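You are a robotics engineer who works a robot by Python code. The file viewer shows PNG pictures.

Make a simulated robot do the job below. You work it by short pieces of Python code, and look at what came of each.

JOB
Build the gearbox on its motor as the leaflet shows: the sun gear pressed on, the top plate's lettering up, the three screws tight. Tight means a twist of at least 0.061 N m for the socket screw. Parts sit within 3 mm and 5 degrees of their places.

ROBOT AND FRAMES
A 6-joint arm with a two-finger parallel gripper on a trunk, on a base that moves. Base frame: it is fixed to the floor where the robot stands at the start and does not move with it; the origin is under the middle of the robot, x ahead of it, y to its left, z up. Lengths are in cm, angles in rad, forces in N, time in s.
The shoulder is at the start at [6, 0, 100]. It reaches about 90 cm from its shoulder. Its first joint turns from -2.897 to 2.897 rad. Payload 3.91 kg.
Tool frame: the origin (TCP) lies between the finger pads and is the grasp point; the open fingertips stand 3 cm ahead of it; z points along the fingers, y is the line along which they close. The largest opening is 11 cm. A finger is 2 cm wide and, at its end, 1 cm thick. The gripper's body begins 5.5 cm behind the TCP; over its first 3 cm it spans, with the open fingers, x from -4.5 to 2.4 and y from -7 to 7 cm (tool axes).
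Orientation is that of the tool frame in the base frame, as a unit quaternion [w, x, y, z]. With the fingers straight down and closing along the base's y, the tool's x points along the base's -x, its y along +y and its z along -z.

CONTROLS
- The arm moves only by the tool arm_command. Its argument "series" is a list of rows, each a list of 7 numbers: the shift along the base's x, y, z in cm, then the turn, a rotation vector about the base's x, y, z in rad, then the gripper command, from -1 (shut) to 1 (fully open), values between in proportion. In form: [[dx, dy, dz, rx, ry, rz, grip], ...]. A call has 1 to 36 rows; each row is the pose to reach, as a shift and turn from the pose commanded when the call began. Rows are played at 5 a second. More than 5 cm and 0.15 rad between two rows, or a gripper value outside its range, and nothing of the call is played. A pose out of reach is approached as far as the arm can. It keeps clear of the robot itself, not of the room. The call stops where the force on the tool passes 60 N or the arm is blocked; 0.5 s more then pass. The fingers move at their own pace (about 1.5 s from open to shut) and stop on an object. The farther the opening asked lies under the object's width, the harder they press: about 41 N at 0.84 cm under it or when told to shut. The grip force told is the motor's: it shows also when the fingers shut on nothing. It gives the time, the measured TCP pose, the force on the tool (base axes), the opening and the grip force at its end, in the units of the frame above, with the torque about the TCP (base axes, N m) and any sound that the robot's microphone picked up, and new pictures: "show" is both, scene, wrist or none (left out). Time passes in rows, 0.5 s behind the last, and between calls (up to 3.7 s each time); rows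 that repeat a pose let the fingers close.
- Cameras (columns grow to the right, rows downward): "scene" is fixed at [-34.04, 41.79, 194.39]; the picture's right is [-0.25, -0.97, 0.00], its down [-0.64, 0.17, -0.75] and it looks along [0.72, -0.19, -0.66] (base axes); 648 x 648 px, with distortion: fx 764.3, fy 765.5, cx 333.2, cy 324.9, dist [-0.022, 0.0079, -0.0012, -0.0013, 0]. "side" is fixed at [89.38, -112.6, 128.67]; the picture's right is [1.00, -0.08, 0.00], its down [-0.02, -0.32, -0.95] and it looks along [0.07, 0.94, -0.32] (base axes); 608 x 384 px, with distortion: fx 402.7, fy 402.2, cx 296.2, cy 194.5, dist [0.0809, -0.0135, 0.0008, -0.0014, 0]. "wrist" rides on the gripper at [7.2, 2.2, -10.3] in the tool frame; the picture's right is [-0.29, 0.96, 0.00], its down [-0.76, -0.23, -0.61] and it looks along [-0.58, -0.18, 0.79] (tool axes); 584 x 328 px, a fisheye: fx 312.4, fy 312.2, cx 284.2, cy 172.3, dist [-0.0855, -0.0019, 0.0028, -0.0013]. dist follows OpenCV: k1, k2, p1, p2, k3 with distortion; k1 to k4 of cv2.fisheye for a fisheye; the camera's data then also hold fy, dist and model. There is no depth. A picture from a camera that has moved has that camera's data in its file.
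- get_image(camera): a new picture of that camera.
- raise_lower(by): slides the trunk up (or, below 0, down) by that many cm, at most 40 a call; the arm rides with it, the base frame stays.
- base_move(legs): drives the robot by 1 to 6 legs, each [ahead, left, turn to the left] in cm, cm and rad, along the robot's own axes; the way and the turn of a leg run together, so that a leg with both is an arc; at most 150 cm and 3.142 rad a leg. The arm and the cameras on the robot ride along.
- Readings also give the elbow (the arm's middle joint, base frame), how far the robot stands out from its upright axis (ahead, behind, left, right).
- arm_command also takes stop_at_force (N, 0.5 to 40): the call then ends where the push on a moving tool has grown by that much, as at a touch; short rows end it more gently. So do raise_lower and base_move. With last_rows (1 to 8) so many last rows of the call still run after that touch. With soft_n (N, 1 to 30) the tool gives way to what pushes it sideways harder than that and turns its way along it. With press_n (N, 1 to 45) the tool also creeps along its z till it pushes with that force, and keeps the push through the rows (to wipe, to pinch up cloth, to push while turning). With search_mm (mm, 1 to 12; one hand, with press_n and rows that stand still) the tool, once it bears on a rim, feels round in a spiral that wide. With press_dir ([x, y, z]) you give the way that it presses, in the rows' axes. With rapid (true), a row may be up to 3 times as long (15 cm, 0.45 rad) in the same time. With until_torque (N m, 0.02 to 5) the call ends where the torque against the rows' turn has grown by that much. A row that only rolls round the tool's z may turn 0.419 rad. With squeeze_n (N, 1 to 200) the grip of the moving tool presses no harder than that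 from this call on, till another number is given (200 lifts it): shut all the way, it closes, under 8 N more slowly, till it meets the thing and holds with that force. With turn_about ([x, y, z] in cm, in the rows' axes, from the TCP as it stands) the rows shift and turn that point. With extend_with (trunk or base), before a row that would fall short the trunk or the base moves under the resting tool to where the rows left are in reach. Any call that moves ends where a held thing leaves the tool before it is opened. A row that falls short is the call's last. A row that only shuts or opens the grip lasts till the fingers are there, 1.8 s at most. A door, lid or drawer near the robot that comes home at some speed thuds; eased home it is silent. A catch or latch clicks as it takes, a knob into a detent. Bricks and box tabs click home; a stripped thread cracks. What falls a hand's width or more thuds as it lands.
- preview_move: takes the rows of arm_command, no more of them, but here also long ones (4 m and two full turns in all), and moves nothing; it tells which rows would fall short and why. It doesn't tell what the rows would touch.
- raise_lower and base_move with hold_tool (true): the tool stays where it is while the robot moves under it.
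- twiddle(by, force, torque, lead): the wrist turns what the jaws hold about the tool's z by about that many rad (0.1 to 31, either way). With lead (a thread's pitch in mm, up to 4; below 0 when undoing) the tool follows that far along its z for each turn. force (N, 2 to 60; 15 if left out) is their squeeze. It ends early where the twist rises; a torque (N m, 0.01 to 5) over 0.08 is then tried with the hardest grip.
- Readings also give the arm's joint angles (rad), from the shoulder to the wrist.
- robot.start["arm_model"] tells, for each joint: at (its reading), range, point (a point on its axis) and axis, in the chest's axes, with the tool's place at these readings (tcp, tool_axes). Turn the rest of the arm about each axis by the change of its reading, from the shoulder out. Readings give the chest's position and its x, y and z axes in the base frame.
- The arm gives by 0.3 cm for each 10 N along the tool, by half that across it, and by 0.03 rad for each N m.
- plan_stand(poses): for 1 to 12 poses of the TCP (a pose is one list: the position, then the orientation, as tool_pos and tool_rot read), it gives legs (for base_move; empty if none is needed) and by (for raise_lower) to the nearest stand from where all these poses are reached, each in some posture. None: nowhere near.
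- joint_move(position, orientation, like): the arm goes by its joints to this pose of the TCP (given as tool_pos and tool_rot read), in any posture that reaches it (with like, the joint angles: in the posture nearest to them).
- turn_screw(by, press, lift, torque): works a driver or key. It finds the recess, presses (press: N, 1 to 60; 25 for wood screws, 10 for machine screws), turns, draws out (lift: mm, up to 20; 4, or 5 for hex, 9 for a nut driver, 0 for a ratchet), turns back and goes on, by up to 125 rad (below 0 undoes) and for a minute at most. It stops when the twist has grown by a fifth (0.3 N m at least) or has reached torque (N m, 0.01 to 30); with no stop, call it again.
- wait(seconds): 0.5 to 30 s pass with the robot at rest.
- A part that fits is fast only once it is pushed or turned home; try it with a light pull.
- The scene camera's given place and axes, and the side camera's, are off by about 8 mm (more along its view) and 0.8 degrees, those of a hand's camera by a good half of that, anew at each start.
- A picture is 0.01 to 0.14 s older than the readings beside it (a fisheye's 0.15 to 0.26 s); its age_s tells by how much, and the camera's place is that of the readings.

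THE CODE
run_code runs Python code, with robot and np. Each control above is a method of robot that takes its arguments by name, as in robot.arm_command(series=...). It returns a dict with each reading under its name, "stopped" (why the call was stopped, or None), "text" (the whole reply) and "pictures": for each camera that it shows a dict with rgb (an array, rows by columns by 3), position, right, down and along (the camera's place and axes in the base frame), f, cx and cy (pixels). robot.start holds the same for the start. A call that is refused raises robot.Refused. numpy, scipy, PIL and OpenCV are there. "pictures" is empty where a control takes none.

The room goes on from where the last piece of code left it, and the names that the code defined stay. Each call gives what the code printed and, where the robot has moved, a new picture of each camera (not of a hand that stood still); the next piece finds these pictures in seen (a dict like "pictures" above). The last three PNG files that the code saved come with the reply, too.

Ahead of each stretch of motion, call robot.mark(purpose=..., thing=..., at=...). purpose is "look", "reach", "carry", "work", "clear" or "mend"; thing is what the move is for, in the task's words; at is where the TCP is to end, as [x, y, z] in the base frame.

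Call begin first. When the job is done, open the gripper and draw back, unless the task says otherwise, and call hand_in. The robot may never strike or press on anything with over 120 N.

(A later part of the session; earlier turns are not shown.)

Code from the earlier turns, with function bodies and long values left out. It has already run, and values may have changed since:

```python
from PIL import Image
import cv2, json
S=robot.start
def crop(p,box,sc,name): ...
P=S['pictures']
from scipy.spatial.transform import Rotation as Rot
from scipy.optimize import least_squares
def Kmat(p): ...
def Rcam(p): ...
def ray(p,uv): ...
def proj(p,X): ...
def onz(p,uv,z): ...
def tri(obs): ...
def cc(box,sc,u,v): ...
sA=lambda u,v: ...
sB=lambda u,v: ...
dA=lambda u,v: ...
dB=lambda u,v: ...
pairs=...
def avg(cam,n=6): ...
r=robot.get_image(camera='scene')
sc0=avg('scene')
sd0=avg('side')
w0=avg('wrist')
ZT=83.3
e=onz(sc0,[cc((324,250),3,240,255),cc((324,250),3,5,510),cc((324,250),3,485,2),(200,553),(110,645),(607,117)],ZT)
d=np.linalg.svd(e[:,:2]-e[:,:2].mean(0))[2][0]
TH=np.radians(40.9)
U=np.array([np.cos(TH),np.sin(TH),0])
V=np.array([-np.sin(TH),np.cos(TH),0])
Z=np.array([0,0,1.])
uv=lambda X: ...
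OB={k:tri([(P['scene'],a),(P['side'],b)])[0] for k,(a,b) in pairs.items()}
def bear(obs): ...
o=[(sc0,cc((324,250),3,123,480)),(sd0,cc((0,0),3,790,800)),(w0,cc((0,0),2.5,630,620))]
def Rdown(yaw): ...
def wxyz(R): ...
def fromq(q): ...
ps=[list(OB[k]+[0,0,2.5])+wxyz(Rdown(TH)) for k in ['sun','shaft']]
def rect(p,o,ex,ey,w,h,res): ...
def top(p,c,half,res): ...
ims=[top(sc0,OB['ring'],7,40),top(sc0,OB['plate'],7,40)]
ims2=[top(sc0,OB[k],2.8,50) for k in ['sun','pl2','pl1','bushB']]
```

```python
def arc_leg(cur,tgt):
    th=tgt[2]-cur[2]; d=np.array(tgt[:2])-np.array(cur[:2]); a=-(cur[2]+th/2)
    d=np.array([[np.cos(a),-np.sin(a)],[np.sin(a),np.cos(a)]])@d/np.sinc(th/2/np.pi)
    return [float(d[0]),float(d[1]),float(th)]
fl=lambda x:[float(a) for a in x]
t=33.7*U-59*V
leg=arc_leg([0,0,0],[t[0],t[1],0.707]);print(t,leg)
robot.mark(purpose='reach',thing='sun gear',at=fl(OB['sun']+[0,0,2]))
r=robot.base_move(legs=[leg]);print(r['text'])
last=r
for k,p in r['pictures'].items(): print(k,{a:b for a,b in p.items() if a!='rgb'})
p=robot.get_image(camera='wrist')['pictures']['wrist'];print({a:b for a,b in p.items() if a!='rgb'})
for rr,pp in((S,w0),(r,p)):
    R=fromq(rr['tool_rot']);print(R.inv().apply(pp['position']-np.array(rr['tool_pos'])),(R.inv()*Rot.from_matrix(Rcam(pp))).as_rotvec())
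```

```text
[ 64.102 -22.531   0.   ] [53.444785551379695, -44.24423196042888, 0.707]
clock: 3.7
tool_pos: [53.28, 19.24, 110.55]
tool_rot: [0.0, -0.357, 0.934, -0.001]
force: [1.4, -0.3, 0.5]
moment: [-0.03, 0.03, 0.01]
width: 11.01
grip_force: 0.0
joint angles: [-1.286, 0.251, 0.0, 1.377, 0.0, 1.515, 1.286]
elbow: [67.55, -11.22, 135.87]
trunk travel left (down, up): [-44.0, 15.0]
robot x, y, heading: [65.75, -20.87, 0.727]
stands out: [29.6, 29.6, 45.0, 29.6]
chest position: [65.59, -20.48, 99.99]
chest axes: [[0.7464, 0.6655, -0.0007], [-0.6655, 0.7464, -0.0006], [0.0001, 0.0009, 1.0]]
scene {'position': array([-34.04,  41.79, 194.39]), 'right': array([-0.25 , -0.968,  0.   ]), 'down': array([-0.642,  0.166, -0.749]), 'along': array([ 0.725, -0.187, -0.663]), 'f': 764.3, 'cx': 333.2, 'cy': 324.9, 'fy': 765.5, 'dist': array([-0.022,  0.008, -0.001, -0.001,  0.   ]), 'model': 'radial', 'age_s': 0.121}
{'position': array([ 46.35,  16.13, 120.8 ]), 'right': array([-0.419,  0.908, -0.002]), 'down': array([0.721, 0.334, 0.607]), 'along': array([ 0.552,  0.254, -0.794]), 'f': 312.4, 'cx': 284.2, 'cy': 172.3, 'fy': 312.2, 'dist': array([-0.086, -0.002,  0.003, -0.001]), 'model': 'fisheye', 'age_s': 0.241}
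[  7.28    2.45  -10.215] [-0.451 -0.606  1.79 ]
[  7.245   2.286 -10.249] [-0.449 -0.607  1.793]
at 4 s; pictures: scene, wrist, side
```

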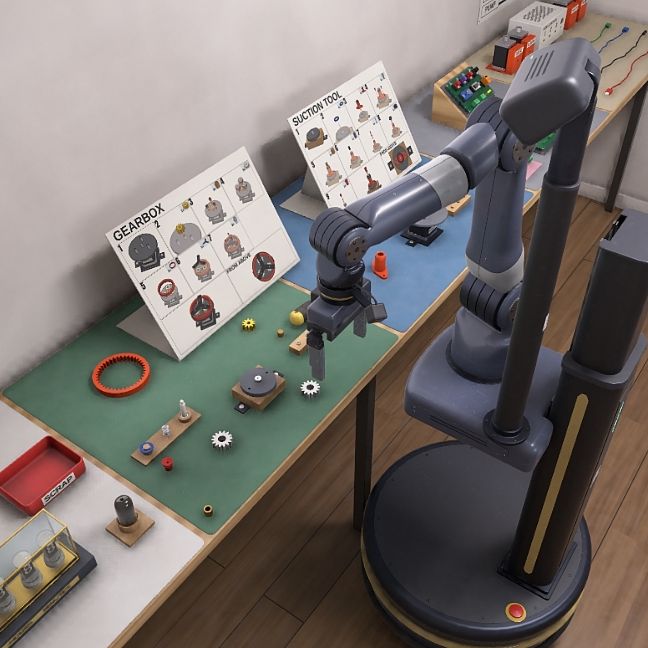

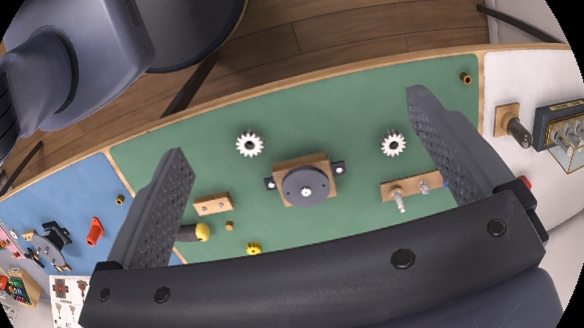

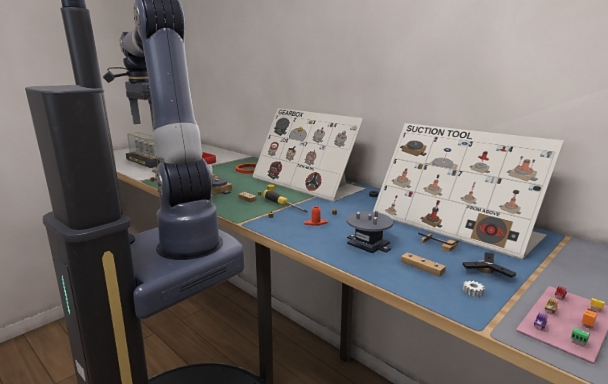

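```python
from scipy.interpolate import PchipInterpolator
LOG=[(S,w0)]
def snap(n=4):
    p=avg('wrist',n); p['rd']={k:v for k,v in last.items() if k not in('pictures',)}; LOG.append((p['rd'],p)); return p
def mount():
    ts=[];rs=[]
    for rr,pp in LOG:
        R=fromq(rr['tool_rot']);ts.append(R.inv().apply(pp['position']-np.array(rr['tool_pos'])));rs.append((R.inv()*Rot.from_matrix(Rcam(pp))).as_quat())
    return np.mean(ts,0),Rot.from_quat(rs).mean(),np.std(ts,0)
def toolpose(p):
    t,Rm,_=mount(); R=Rot.from_matrix(Rcam(p))*Rm.inv(); return p['position']-R.apply(t),R
w1=snap()
CMD=list(toolpose(w1)); GW=11.0
gcmd=lambda w:float(np.clip(w/5.5-1,-1,1))
def mkrows(wps,v=4.0,w=0.13,nmin=2,hold=0):
    # wps: list of (pos,Rot or None,width or None)
    K=[np.r_[0,0,0,0,0,0,GW]]
    for pos,R,g in wps:
        rv=K[-1][3:6] if R is None else (R if isinstance(R,np.ndarray) else (R*CMD[1].inv()).as_rotvec())
        K.append(np.r_[np.array(pos)-CMD[0],rv,K[-1][6] if g is None else g])
    K=np.array(K); D=np.diff(K,axis=0)
    c=np.maximum(np.maximum(np.linalg.norm(D[:,:3],axis=1)/v,np.linalg.norm(D[:,3:6],axis=1)/w),0.05)
    s=np.r_[0,np.cumsum(c)]; f=PchipInterpolator(s,K)
    n=max(nmin,int(np.ceil(s[-1])))
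    while True:
        ramp=np.minimum(np.minimum(np.arange(1,n+1)/2.0,np.arange(n,0,-1)/3.0),1)
        Q=f(np.cumsum(ramp)/ramp.sum()*s[-1]); d=np.diff(np.vstack([K[0],Q]),axis=0)
        if np.linalg.norm(d[:,:3],axis=1).max()<=min(4.95,v*1.15) and np.linalg.norm(d[:,3:6],axis=1).max()<=min(.149,w*1.15): break
        n+=1
    rows=[fl(q[:6])+[gcmd(q[6])] for q in Q]
    return rows+[rows[-1]]*hold
def brief(r): print(' | '.join(l for l in r['text'].split('\n') if not l.startswith(('elbow','stands','chest','robot x'))), '| stopped:',r['stopped'])
def play(rows,**kw):
    global CMD,GW,last
    r=robot.arm_command(series=rows,**kw); last=r; q=rows[-1]
    CMD=[CMD[0]+np.array(q[:3]),Rot.from_rotvec(q[3:6])*CMD[1]]; GW=(q[6]+1)*5.5
    brief(r); return r
def go(wps,v=4.0,w=0.13,nmin=2,hold=0,**kw): return play(mkrows(wps,v,w,nmin,hold),**kw)
def chk(p):
    t,R=toolpose(p); print('tool',t,'-cmd',t-CMD[0],(R*CMD[1].inv()).as_rotvec(),'zaxis',R.apply([0,0,1]))
B=lambda u,v,z:u*U+v*V+z*Z
print(CMD[0],wxyz(CMD[1]))
go([(B(81,-38.5,107),Rot.from_rotvec(-0.27*V)*Rdown(TH+0.1),8.5)])
w2=snap();chk(w2);print(mount()[0],mount()[2])
ex=OB['leafTR']-OB['leafTL'];ey=OB['leafBL']-OB['leafTL'];W=np.linalg.norm(ex);H=np.linalg.norm(ey)
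Image.fromarray(rect(w2,OB['leafTL'],ex/W,ey/H,W,H,32)).save('a.png')
Image.fromarray(top(w2,OB['sun'],4,100)).save('b.png')
```

```text
[ 53.351  19.175 110.565] [np.float64(-0.00013751959412078296), np.float64(-0.35634425489147875), np.float64(0.9343539081574561), np.float64(-0.0012358823108155892)]
clock: 6.4 | tool_pos: [86.2, 23.76, 107.09] | tool_rot: [0.128, -0.393, 0.91, 0.043] | force: [-0.1, 0.1, -0.4] | moment: [0.0, 0.04, 0.02] | width: 8.5 | grip_force: 0.0 | joint angles: [-0.525, 0.246, 0.0, 1.508, -0.148, 1.154, 0.483] | joints allow a turn about the tool's z of: [2.443, -3.491] | trunk travel left (down, up): [-44.0, 15.0] | stopped: None
tool [ 86.333  23.835 107.157] -cmd [-0.099 -0.099  0.157] [0.002 0.    0.003] zaxis [ 0.201  0.177 -0.964]
[  7.185   2.354 -10.241] [0.111 0.069 0.019]
at 6 s; pictures: scene, wrist, side, a.png, b.png
```

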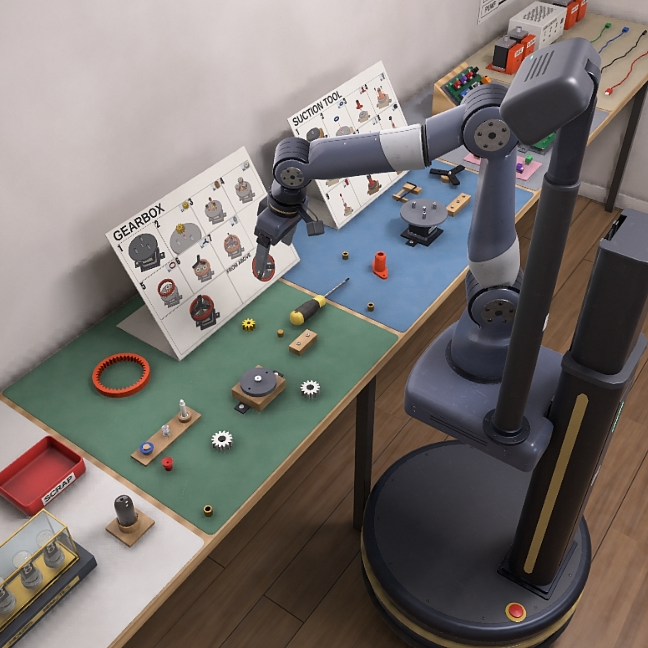

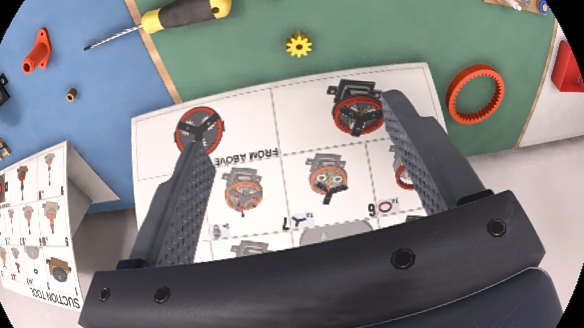

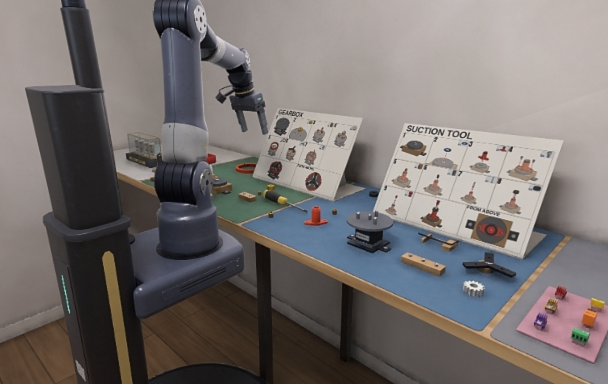

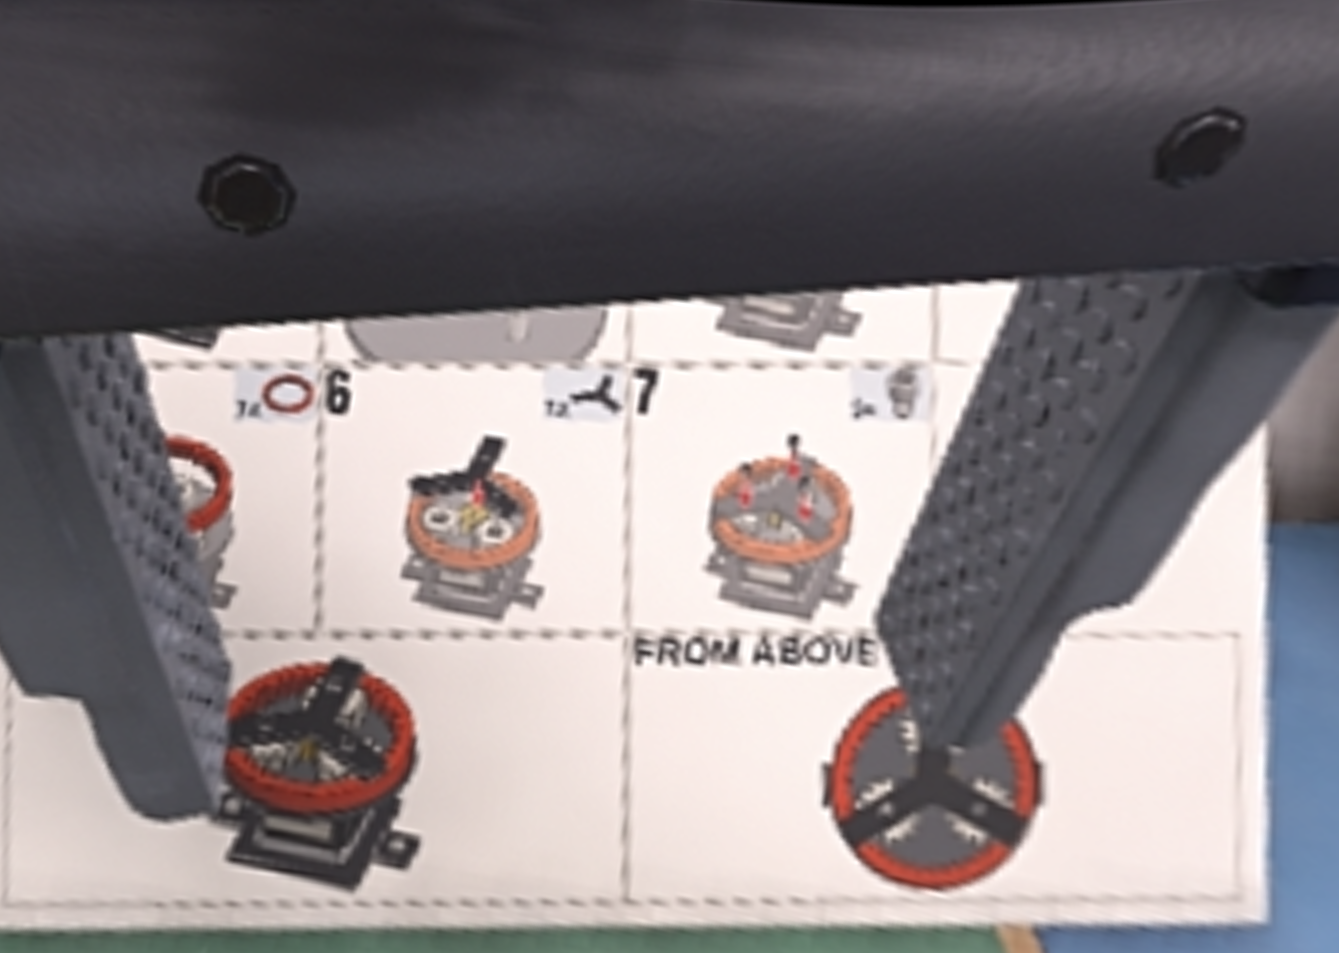

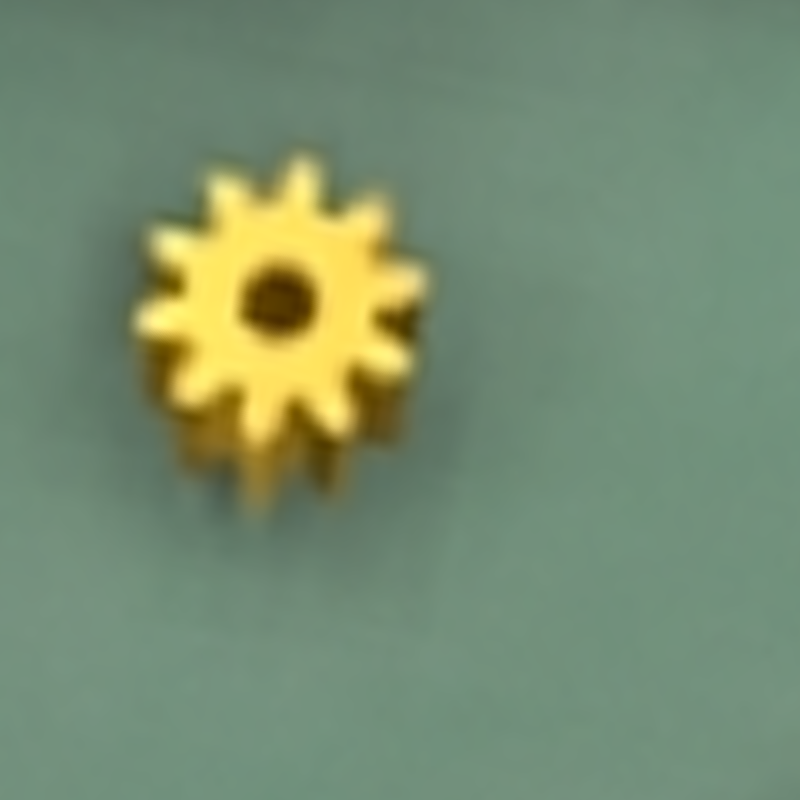

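```python
def untop(c,half,res,x,y): return np.array(c)+half*U+half*V-V*(x+.5)/res-U*(y+.5)/res
q2=proj(w2,untop(OB['sun'],4,100,280,302))
X,res=tri([(w2,q2),(w1,(253.5,249.5)),(sc0,pairs['sun'][0]),(sd0,pairs['sun'][1])]);print(X,uv(X),res)
print(tri([(w2,q2),(w1,(253.5,249.5))]))
Xs=onz(w2,q2,84.8)
go([(np.r_[Xs[:2],92.0],Rdown(TH-np.radians(9)),4.6)],v=3)
w3=snap();chk(w3);print(mount()[0],mount()[2])
def toolcam(p):
    t,Rm,_=mount(); q=dict(p); M=Rm.as_matrix(); q['position']=t;q['right'],q['down'],q['along']=M.T; return q
def draw(p,polys,box,sc,name=None,col=(255,0,0)):
    im=Image.fromarray(p['rgb']).crop(box); im=np.array(im.resize((int(im.width*sc),int(im.height*sc)),Image.BICUBIC))
    for X in polys:
        q=(proj(p,np.array(X,float).reshape(-1,3))-box[:2]+.5)*sc-.5
        if len(q)==1: cv2.circle(im,tuple(np.round(q[0]).astype(int).tolist()),2,col,-1)
        else: cv2.polylines(im,[np.round(q*16).astype(np.int32)],False,col,1,cv2.LINE_AA,4)
    if name: Image.fromarray(im).save(name)
    return im
def fingers(w): return [[(1,s*w/2,-2),(1,s*w/2,3),(-1,s*w/2,3),(-1,s*w/2,-2)] for s in(1,-1)]+[[(1,s*w/2,3),(1,s*(w/2+1),3),(1,s*(w/2+1),1)] for s in(1,-1)]
draw(toolcam(w3),fingers(last['width']),(170,70,430,260),5,'a.png')
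draw(toolcam(w0),fingers(11.0),(100,60,520,270),3.5,'b.png');
```

```text
[90.807 29.45  84.668] [ 87.919 -37.195] [array([-3.2, -3. ]), array([-4. ,  0.5]), array([-4.3,  2.2]), array([-0.3, -1. ])]
(array([91.366, 30.355, 83.78 ]), [array([0.4, 0.2]), array([-0.2, -0.1])])
clock: 8.4 | tool_pos: [90.74, 29.78, 91.95] | tool_rot: [-0.001, -0.275, 0.961, -0.001] | force: [0.5, 0.3, -0.4] | moment: [0.01, 0.03, -0.01] | width: 4.61 | grip_force: 0.1 | joint angles: [-0.424, 0.709, 0.0, 1.306, 0.002, 1.129, 0.592] | joints allow a turn about the tool's z of: [2.269, -3.491] | trunk travel left (down, up): [-44.0, 15.0] | stopped: None
tool [90.82  29.677 91.907] -cmd [-0.098 -0.239 -0.093] [-0.001  0.002  0.003] zaxis [-0.002 -0.001 -1.   ]
[  7.182   2.302 -10.227] [0.096 0.109 0.029]
at 8 s; pictures: scene, wrist, side, a.png, b.png
```

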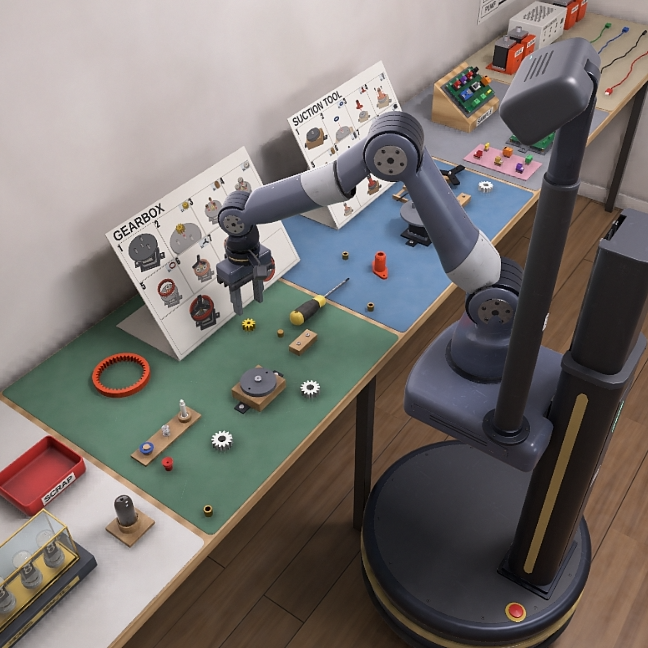

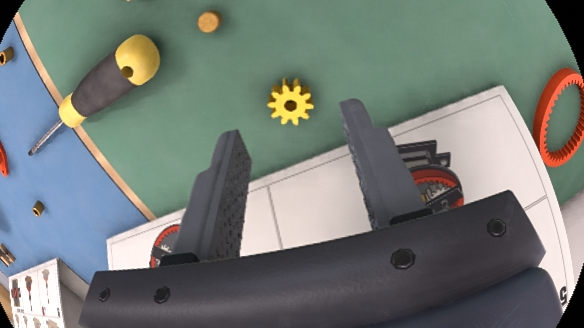

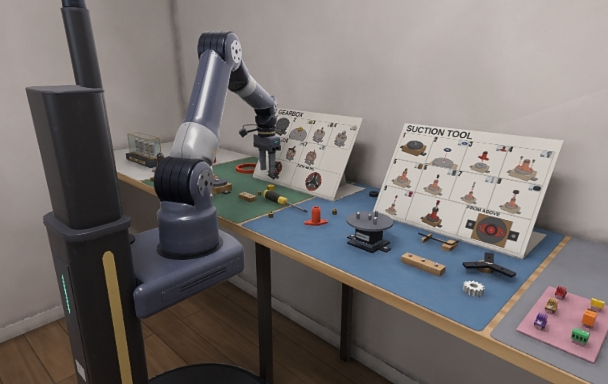

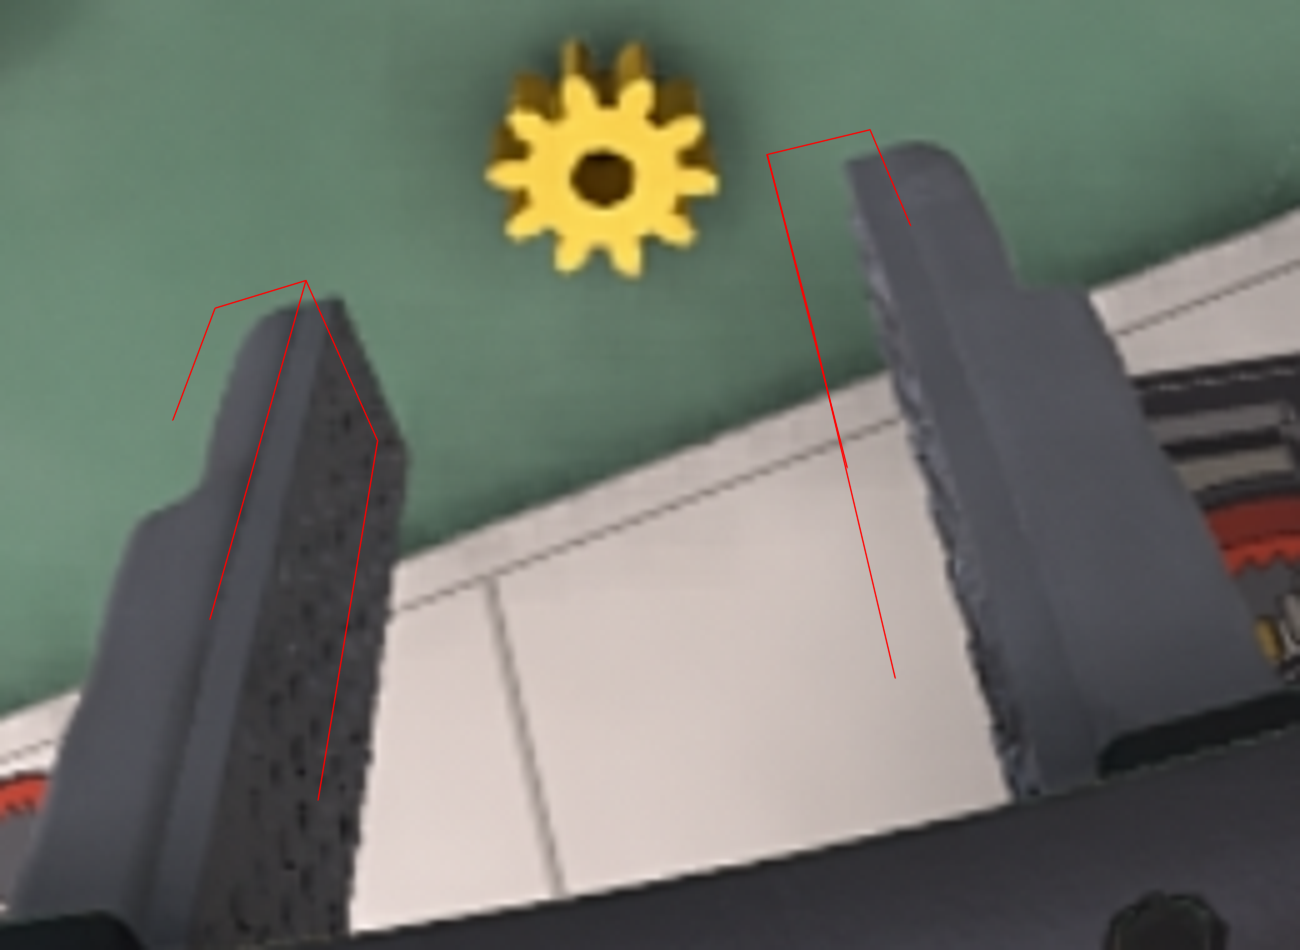

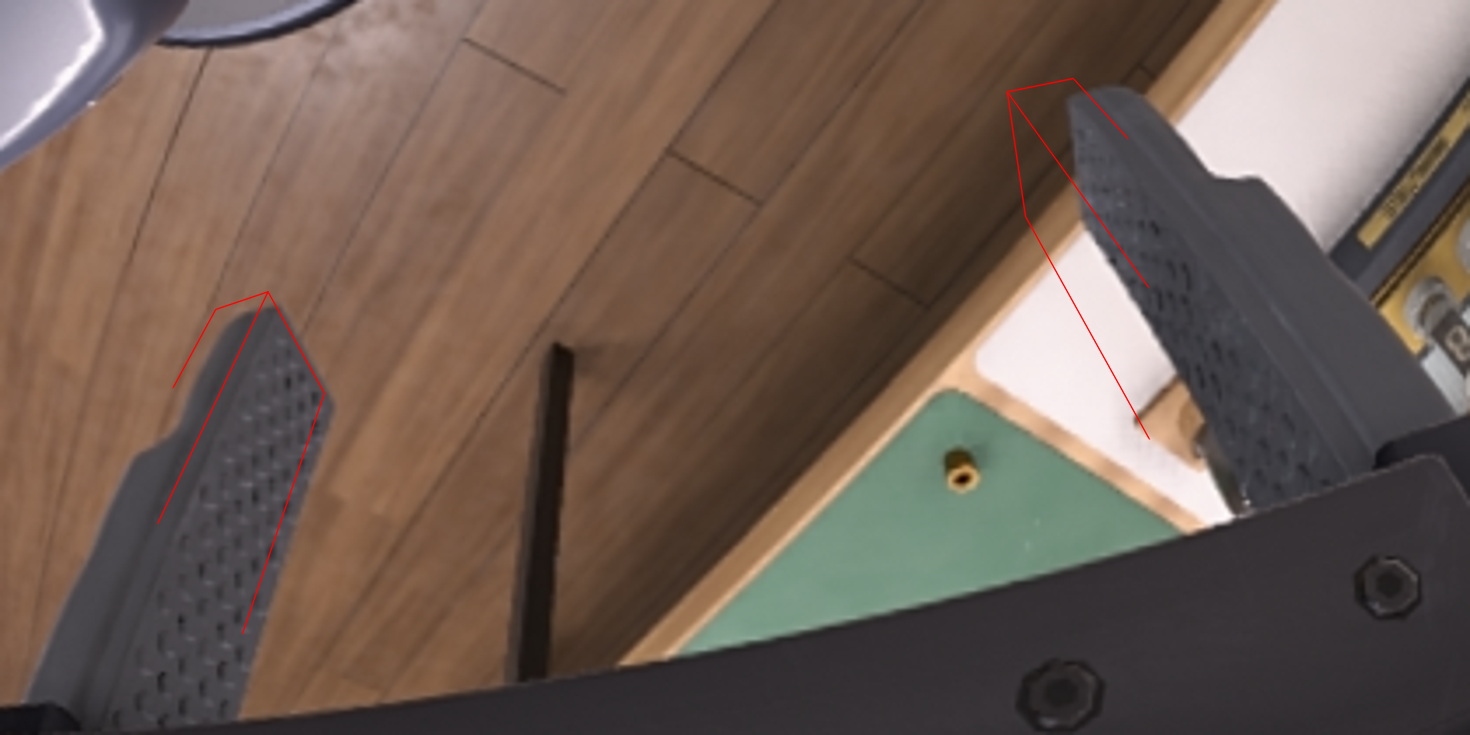

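```python
VIEWS={'sc':sc0,'sd':sd0,'w0':w0,'w1':w1,'w2':w2,'w3':w3}
def sheet(items,half=12,sc=10,ncol=6,name='a.png'):
    tiles=[]
    for lab,p,q in items:
        c=np.round(q).astype(int)
        M=np.array([[1/sc,0,c[0]-half],[0,1/sc,c[1]-half]])
        t=cv2.warpAffine(p['rgb'],M,(2*half*sc,2*half*sc),flags=cv2.INTER_CUBIC|cv2.WARP_INVERSE_MAP)
        m=tuple(np.round((np.array(q)-c+half)*sc).astype(int).tolist())
        cv2.drawMarker(t,m,(255,0,255),cv2.MARKER_CROSS,9,1)
        cv2.putText(t,'%s %.1f,%.1f'%(lab,q[0],q[1]),(2,12),0,0.42,(255,0,0),1,cv2.LINE_AA); t[-1]=0;t[:,-1]=0
        tiles.append(t)
    while len(tiles)%ncol: tiles.append(tiles[0]*0)
    Image.fromarray(np.vstack([np.hstack(tiles[i:i+ncol]) for i in range(0,len(tiles),ncol)])).save(name)
OBS={'sun':{'w1':(253.5,249.5),'w2':q2,'w3':(290.3,105.2)},
'filter':{'w1':(229.5,228),'w3':(208,22)},
'bushA':{'w2':(70,98),'w3':(35.5,211)},
'bushB':{'w1':(119,202),'w3':(3,58)},
'bushC':{'w0':(374.5,196.3),'w1':(468,79)},
'drvtip':{'w2':(84,49),'w3':(29,154)},
'leafBR':{'w2':(131,117),'w3':(107,239)},
'leafBL':{'w2':(426,62),'w3':(502,85)},
'pl2':{'w1':(249,144.5)},'sbase':{'w1':(306,192)}}
for k in OBS: OBS[k]['sc']=pairs[k][0];OBS[k]['sd']=pairs[k][1]
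IT=[(k,v) for k in OBS for v in OBS[k] if v[0]=='w']
sheet([(k+' '+v,VIEWS[v],OBS[k][v]) for k,v in IT])
IT2=[(k,v) for k in OBS for v in OBS[k] if v[0]=='s']
sheet([(k+' '+v,VIEWS[v],OBS[k][v]) for k,v in IT2],name='b.png')
FO=[('w0',11.0,1,-1,(178.5,147)),('w0',11.0,-1,-1,(195.5,175.5)),('w0',11.0,1,1,(405,87)),('w0',11.0,-1,1,(409,123)),('w2',8.5,1,-1,(197,140)),('w2',8.5,-1,-1,(215,170)),('w2',8.5,1,1,(382,92)),('w2',8.5,-1,1,(387,128)),('w3',4.6,1,-1,(238,129)),('w3',4.6,-1,-1,(251.5,160)),('w3',4.6,1,1,(338.5,102))]
sheet([(f[0],VIEWS[f[0]],f[4]) for f in FO],name='c.png')
```

```text
at 8 s; pictures: a.png, b.png, c.png
```

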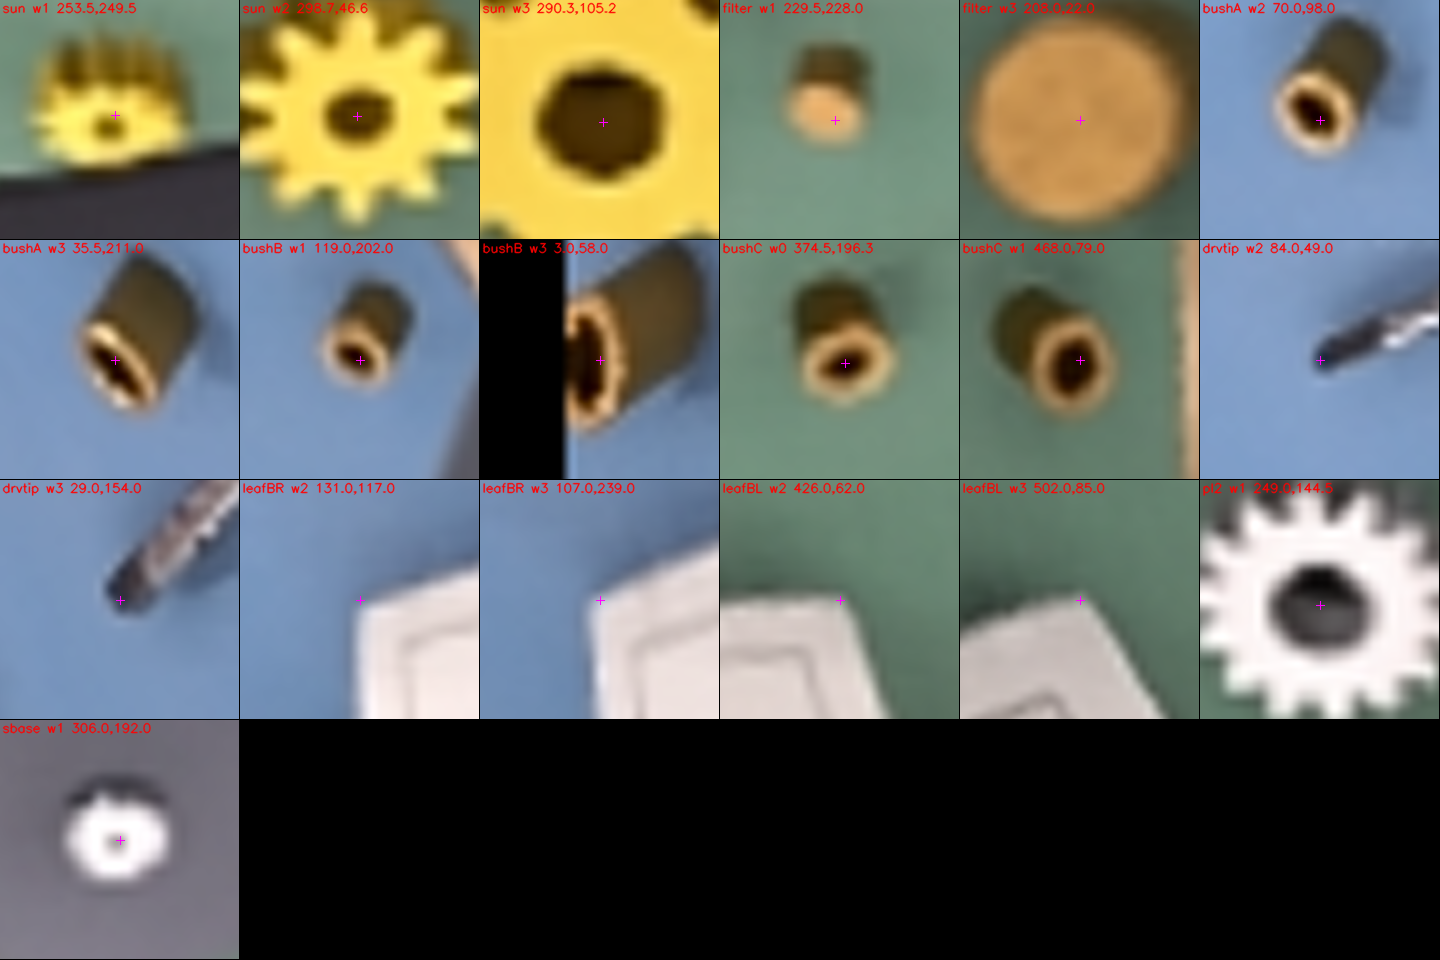

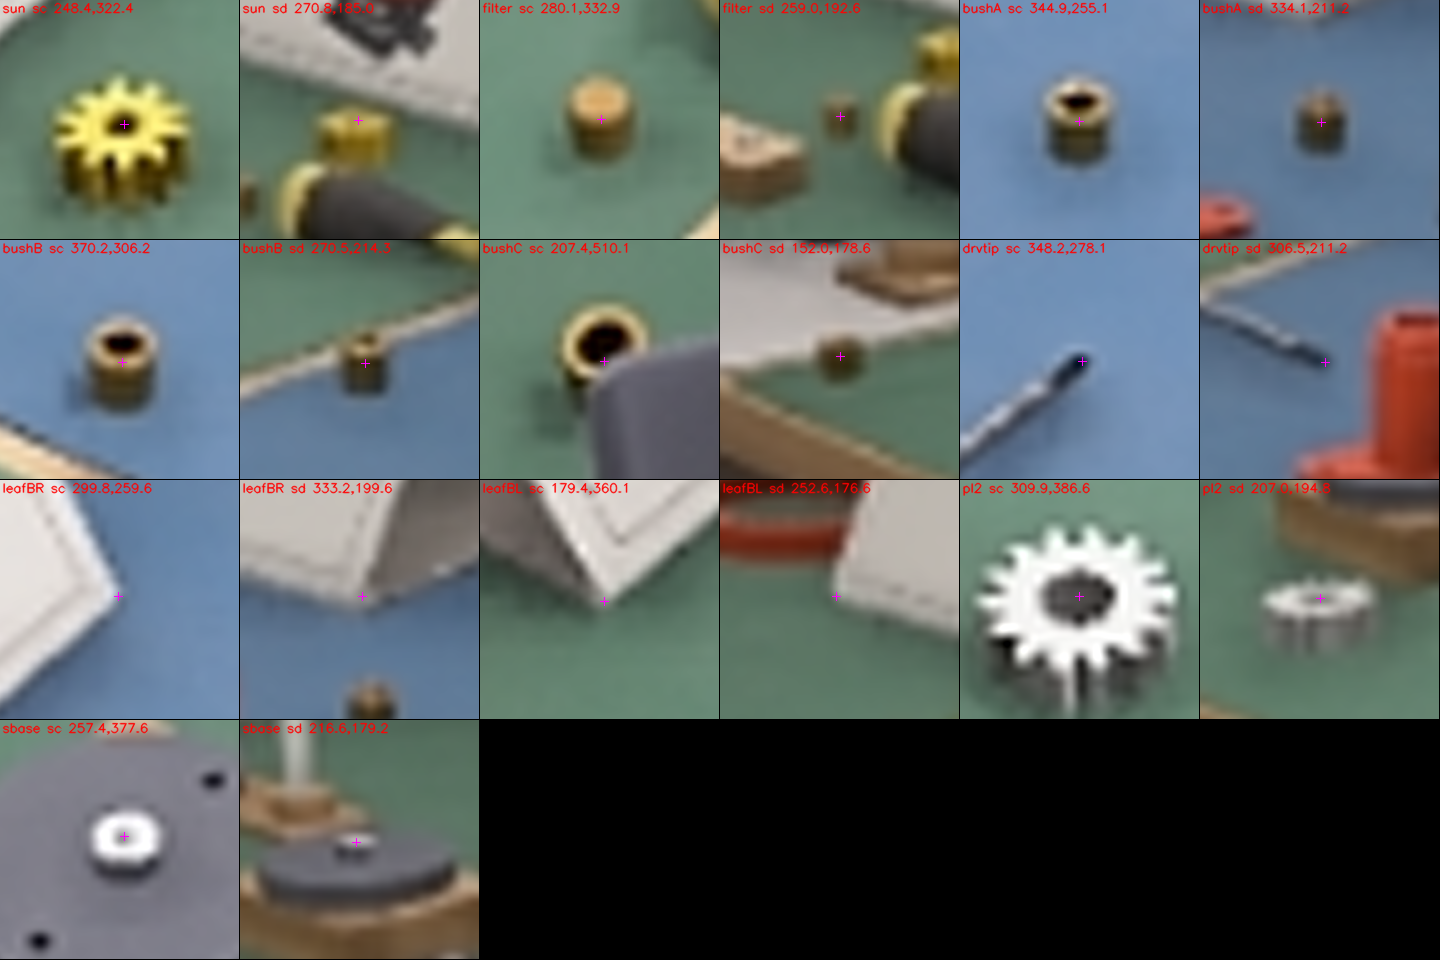

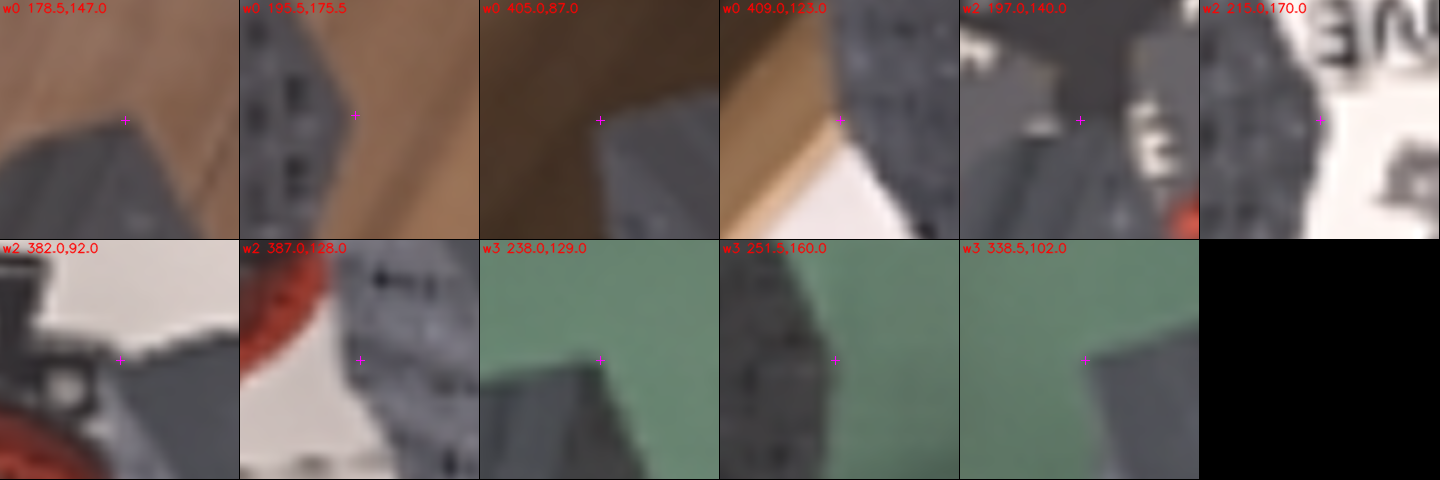

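```python
sc1=avg('scene');VIEWS['sc']=sc1
OBS={'sun':{'w1':(252.8,250.7),'w2':(298.8,46.6),'w3':(290.2,105.2),'sc':(248.2,322.4),'sd':(270.6,184.9)},
'filter':{'w1':(228.5,227.3),'w3':(207.6,22.1),'sc':(280.0,331.0)},
'bushA':{'w2':(69.4,97.2),'w3':(35.7,211.7),'sc':(344.8,253.1),'sd':(334.1,209.3)},
'bushB':{'w1':(118.5,201.5),'w3':(1.7,58.1),'sc':(370.2,304.2),'sd':(270.3,212.0)},
'bushC':{'w0':(374.6,196.4),'w1':(467.2,79.5),'sc':(207.4,508.0),'sd':(151.8,177.2)},
'drvtip':{'w2':(83.7,49.1),'w3':(28.9,153.8),'sc':(348.4,277.7),'sd':(306.5,211.2)},
'lcBR':{'w2':(135.4,121.3),'w3':(110.6,243.6)},
'lcBL':{'w2':(422.7,67.2),'w3':(499.0,94.6),'sc':(180.8,354.6)},
'leafBR':{'w2':(130.6,117.6),'w3':(105.7,239.3),'sc':(299.9,259.6),'sd':(333.0,200.3)},
'leafBL':{'w2':(426.3,61.6),'w3':(502.3,84.2),'sc':(179.6,360.3),'sd':(251.9,176.6)},
'pl2':{'w1':(249.2,144.7),'sc':(309.8,386.6),'sd':(207.0,194.8)},'sbase':{'w1':(305.7,192.1),'sc':(257.5,377.7),'sd':(216.6,179.0)}}
FO=[('w0',11.0,1,-1,(179.0,146.6)),('w0',11.0,-1,-1,(195.8,175.0)),('w0',11.0,1,1,(404.4,87.1)),('w0',11.0,-1,1,(408.8,123.2)),('w2',8.5,-1,-1,(215.9,168.5)),('w2',8.5,1,1,(379.6,92.8)),('w2',8.5,-1,1,(385.2,129.5)),('w3',4.6,1,-1,(238.2,128.8)),('w3',4.6,-1,-1,(251.6,159.2)),('w3',4.6,1,1,(338.5,101.8))]
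MT,MR,_=mount()
def adj(p,d):
    q=dict(p);R=Rcam(p); q['position']=p['position']+R@d[:3]; R2=R@Rot.from_rotvec(d[3:6]).as_matrix(); q['right'],q['down'],q['along']=R2.T; return q
def tcam(p,d):
    q=dict(p); q['position']=MT;q['right'],q['down'],q['along']=MR.as_matrix().T; return adj(q,d)
SAMEZ=[['bushA','bushB','bushC']]
def BA(sp=0.05,sr=0.001,spx=0.3,verbose=True):
    wv=[v for v in VIEWS if v[0]=='w' and any(v in o for o in OBS.values())]; ks=list(OBS)
    x0=np.r_[np.zeros(18+3+6*len(wv)),np.concatenate([tri([(VIEWS[v],np.array(q)) for v,q in OBS[k].items()])[0] for k in ks])]
    def un(x):
        C={'sc':adj(VIEWS['sc'],x[6:12]),'sd':adj(VIEWS['sd'],x[12:18])}
        for i,v in enumerate(wv): C[v]=adj(VIEWS[v],x[:6]+x[21+6*i:27+6*i])
        return C,dict(zip(ks,x[21+6*len(wv):].reshape(-1,3)))
    def f(x):
        C,X=un(x);r=[]
        for v in C:
            kk=[k for k in ks if v in OBS[k]]
            if kk: r.append(((proj(C[v],np.array([X[k] for k in kk]))-np.array([OBS[k][v] for k in kk]))/spx).ravel())
        tc=tcam(w0,x[:6])
        r.append(((proj(tc,np.array([[a*(1+x[18]),s*(w/2+x[19]),3+x[20]] for _,w,a,s,q in FO]))-np.array([o[4] for o in FO]))/0.5).ravel())
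        r+= [x[:3]/.4,x[3:6]/.007,x[6:9]/.8,x[9:12]/.012,x[12:15]/.8,x[15:18]/.012,x[18:21]/np.array([.05,.08,.08]),(x[21:21+6*len(wv)].reshape(-1,6)/np.array([sp]*3+[sr]*3)).ravel()]
        for g in SAMEZ: z=np.array([X[k][2] for k in g]); r.append((z-z.mean())/.01)
        return np.concatenate(r)
    s=least_squares(f,x0,loss='soft_l1',f_scale=2,x_scale='jac'); C,X=un(s.x); sd=np.sqrt(np.diag(np.linalg.inv(s.jac.T@s.jac)))
    print('cost',s.cost,len(s.fun)-len(x0));print('wrist',s.x[:3],s.x[3:6]*1e3,sd[:3],sd[3:6]*1e3);print('sc',s.x[6:12],'sd',s.x[12:18],'fing',s.x[18:21],sd[18:21])
    for i,v in enumerate(wv): print(v,s.x[21+6*i:24+6*i],s.x[24+6*i:27+6*i]*1e3)
    for i,k in enumerate(ks):
        if verbose: print(k,X[k],sd[21+6*len(wv)+3*i:][:3],{v:np.round(proj(C[v],X[k])-q,1).tolist() for v,q in OBS[k].items()})
    return s.x,C,X
bx,BC,BX=BA()
print(tcam(w0,bx[:6])['position'])
print(proj(tcam(w0,bx[:6]),np.array([[a*(1+bx[18]),s*(w/2+bx[19]),3+bx[20]] for _,w,a,s,q in FO]))-np.array([o[4] for o in FO]))
```

```text
cost 29.70173650384242 73
wrist [-0.495 -0.219  0.734] [-2.31  -0.977 -1.731] [0.028 0.055 0.1  ] [2.066 1.624 1.422]
sc [ 0.724 -0.33   0.387 -0.006 -0.014 -0.005] sd [0.73  0.692 0.107 0.001 0.003 0.002] fing [-0.049  0.074 -0.026] [0.012 0.025 0.078]
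w0 [-0.008  0.029 -0.   ] [-0.571 -0.15   0.178]
w1 [ 0.022 -0.035 -0.031] [0.857 0.224 1.253]
w2 [-0.023 -0.021  0.034] [-0.068 -0.331  0.11 ]
w3 [ 0.025  0.022 -0.008] [-0.091  0.273 -0.826]
sun [91.982 29.988 83.415] [0.076 0.057 0.151] {'w1': [-0.0, 0.2], 'w2': [-0.1, 0.0], 'w3': [0.0, -0.0], 'sc': [-0.1, -0.0], 'sd': [-0.2, 0.2]}
filter [87.784 23.735 83.216] [0.071 0.055 0.149] {'w1': [-0.1, -0.1], 'w3': [0.0, -0.0], 'sc': [-0.1, -0.1]}
bushA [111.301   3.209  83.381] [0.124 0.096 0.128] {'w2': [0.1, -0.1], 'w3': [-0.1, 0.1], 'sc': [0.1, 0.1], 'sd': [0.2, -0.0]}
bushB [91.417  2.487 83.382] [0.089 0.091 0.128] {'w1': [-0.1, -0.2], 'w3': [0.1, 0.0], 'sc': [-0.2, 0.0], 'sd': [0.0, 0.0]}
bushC [46.1   44.308 83.379] [0.084 0.08  0.128] {'w0': [-0.0, 0.2], 'w1': [0.3, 0.2], 'sc': [0.3, 0.1], 'sd': [0.1, -0.0]}
drvtip [102.778   4.514  82.503] [0.11  0.094 0.14 ] {'w2': [0.1, -0.2], 'w3': [-0.2, 0.3], 'sc': [0.1, 0.4], 'sd': [0.1, 0.0]}
lcBR [112.403  15.011  83.067] [0.195 0.093 0.185] {'w2': [-0.0, -0.1], 'w3': [0.0, 0.0]}
lcBL [85.64  45.25  83.154] [0.071 0.093 0.146] {'w2': [-0.4, -0.1], 'w3': [0.3, 0.0], 'sc': [-0.0, 0.1]}
leafBR [112.683  14.06   82.474] [0.138 0.083 0.15 ] {'w2': [-0.0, 0.4], 'w3': [0.1, -0.3], 'sc': [0.2, -0.1], 'sd': [-0.2, 0.0]}
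leafBL [84.754 45.698 82.471] [0.071 0.093 0.145] {'w2': [0.2, 0.1], 'w3': [-0.2, -0.1], 'sc': [-0.1, -0.0], 'sd': [-0.1, -0.3]}
pl2 [70.051 21.044 83.263] [0.095 0.064 0.159] {'w1': [-0.0, -0.0], 'sc': [-0.0, -0.1], 'sd': [-0.0, 0.0]}
sbase [72.47  31.024 85.957] [0.094 0.069 0.153] {'w1': [0.1, -0.3], 'sc': [-0.1, -0.3], 'sd': [0.1, -0.0]}
[ 7.066  1.749 -9.511]
[[ 0.504 -0.331]
 [-0.234  0.073]
 [ 0.27   0.383]
 [-0.214 -0.58 ]
 [ 0.48   1.072]
 [-0.017 -0.124]
 [-0.162 -1.51 ]
 [-0.508 -0.318]
 [ 0.096  1.228]
 [-0.205  0.194]]
at 8 s; pictures: none, as the robot has not moved
```

```python
from scipy.ndimage import map_coordinates, gaussian_filter
from scipy.spatial import cKDTree
DW=bx[:6].copy()
cal=lambda p:adj(p,DW)
def gear_outline(N,m,bl=0.0,n=10,ra=None,rf=None):
    rp=m*N/2;ra=ra or rp+m;rf=rf or rp-1.25*m;rb=rp*np.cos(np.radians(20))
    inv=lambda a:np.tan(a)-a
    rs=np.linspace(rf,ra,n); h=np.pi/2/N-bl/rp+inv(np.radians(20))-inv(np.arccos(np.minimum(1,rb/rs)))
    r1=np.r_[rs,[ra]*3,rs[::-1],[rf]*4]; a1=np.r_[-h,np.linspace(-h[-1],h[-1],5)[1:-1],h[::-1],np.linspace(h[0],2*np.pi/N-h[0],6)[1:-1]]
    r=np.tile(r1,N);a=np.concatenate([a1+2*np.pi*k/N for k in range(N)])
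    return np.c_[r*np.cos(a),r*np.sin(a)]
def circ(r,n=72): a=np.linspace(0,2*np.pi,n+1); return np.c_[r*np.cos(a),r*np.sin(a)]
def place(o,c,ph=0,s=1):
    R=np.array([[np.cos(ph),-np.sin(ph)],[np.sin(ph),np.cos(ph)]]); return np.c_[s*o@R.T+np.array(c[:2]),np.full(len(o),c[2])]
def mksdf(pos,neg,half,res=200):
    n=int(2*half*res);im=np.zeros((n,n),np.uint8)
    for o in pos: cv2.fillPoly(im,[np.round((o+half)*res*16).astype(np.int32)],1,8,4)
    for o in neg: cv2.fillPoly(im,[np.round((o+half)*res*16).astype(np.int32)],0,8,4)
    d=(cv2.distanceTransform(im,cv2.DIST_L2,5)-cv2.distanceTransform(1-im,cv2.DIST_L2,5))/res
    d=gaussian_filter(d,1.5)
    return lambda xy:map_coordinates(d,[(xy[:,1]+half)*res,(xy[:,0]+half)*res],order=1,mode='nearest',output=float)
def fitface(p,A,sdf,c,rad,N,free='s',mask=None,ph=None,s0=1.0,rmin=0):
    # A: membership image 0..1 ; free 's' scale or 'z' height or ''
    q=proj(p,place(circ(rad),c));x0,y0=np.maximum(q.min(0).astype(int),0);x1,y1=np.minimum(q.max(0).astype(int)+1,np.array(A.shape[::-1]))
    yy,xx=np.mgrid[y0:y1,x0:x1];px=np.c_[xx.ravel(),yy.ravel()];X=onz(p,px,c[2]);rr=np.linalg.norm(X[:,:2]-c[:2],axis=1);k=(rr<rad)&(rr>rmin)
    if mask is not None:k&=mask[px[:,1],px[:,0]]
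    px=px[k];D=ray(p,px);a=A[px[:,1],px[:,0]];o=p['position'];pix=np.linalg.norm(c-o)/p['f']
    def f(x):
        z=c[2]+(x[3] if free=='z' else 0);s=s0+(x[3] if free=='s' else 0)
        xy=o[:2]+D[:,:2]*((z-o[2])/D[:,2])[:,None]-x[:2]
        R=np.array([[np.cos(x[2]),-np.sin(x[2])],[np.sin(x[2]),np.cos(x[2])]])
        return np.r_[1/(1+np.exp(-np.clip((sdf(xy@R/s)*s+x[4])/(pix*x[5]),-30,30)))-a,x[3]*1e-3]
    phs=[ph] if ph is not None else np.arange(4)*2*np.pi/N/4
    s=min([least_squares(f,[c[0],c[1],h,0,0,0.5],jac=lambda x:np.array([(f(x+e)-f(x-e))/2e-3 for e in np.eye(6)*1e-3]).T,loss='soft_l1',f_scale=.2,bounds=([-1e3,-1e3,-10,-5,-.08,.15],[1e3,1e3,10,5,.08,1.5])) for h in phs],key=lambda s:s.cost);x=s.x
    return dict(c=np.array([x[0],x[1],c[2]+(x[3] if free=='z' else 0)]),ph=x[2]%(2*np.pi/N),deg=round(np.degrees(x[2]%(2*np.pi/N)),2),s=round(s0+(x[3] if free=='s' else 0),4),off=round(x[4],3),blur=round(x[5],2),rms=round(np.sqrt(np.mean(s.fun**2)),3))
M0=0.24
SUNO=gear_outline(10,M0,0.01);SUN=mksdf([SUNO],[circ(0.4)],2.2)
PLO=gear_outline(14,M0,0.01);PL=mksdf([PLO],[circ(0.72)],2.8)
def memb(p,ch,lo,hi): return np.clip((p['rgb'][...,ch].astype(float)-lo)/(hi-lo),0,1)
for w in (w2,w3):
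    F=fitface(cal(w),memb(w,0,135,235),SUN,BX['sun'],1.8,10,rmin=.6);print(F)
c=F['c']
draw(cal(w3),[place(SUNO,c,F['ph'],F['s']),place(circ(.4),c),place(SUNO,c-[0,0,1.2],F['ph'],F['s'])],(255,65,325,135),14,'a.png');
print(np.degrees(TH)-9)
```

```text
{'c': array([91.966, 30.01 , 83.415]), 'ph': np.float64(0.542512276239462), 'deg': np.float64(31.08), 's': np.float64(0.9409), 'off': np.float64(0.076), 'blur': np.float64(0.26), 'rms': np.float64(0.11)}
{'c': array([91.965, 29.947, 83.415]), 'ph': np.float64(0.5404132022764445), 'deg': np.float64(30.96), 's': np.float64(0.986), 'off': np.float64(0.025), 'blur': np.float64(0.29), 'rms': np.float64(0.108)}
31.9
at 8 s; pictures: a.png
```

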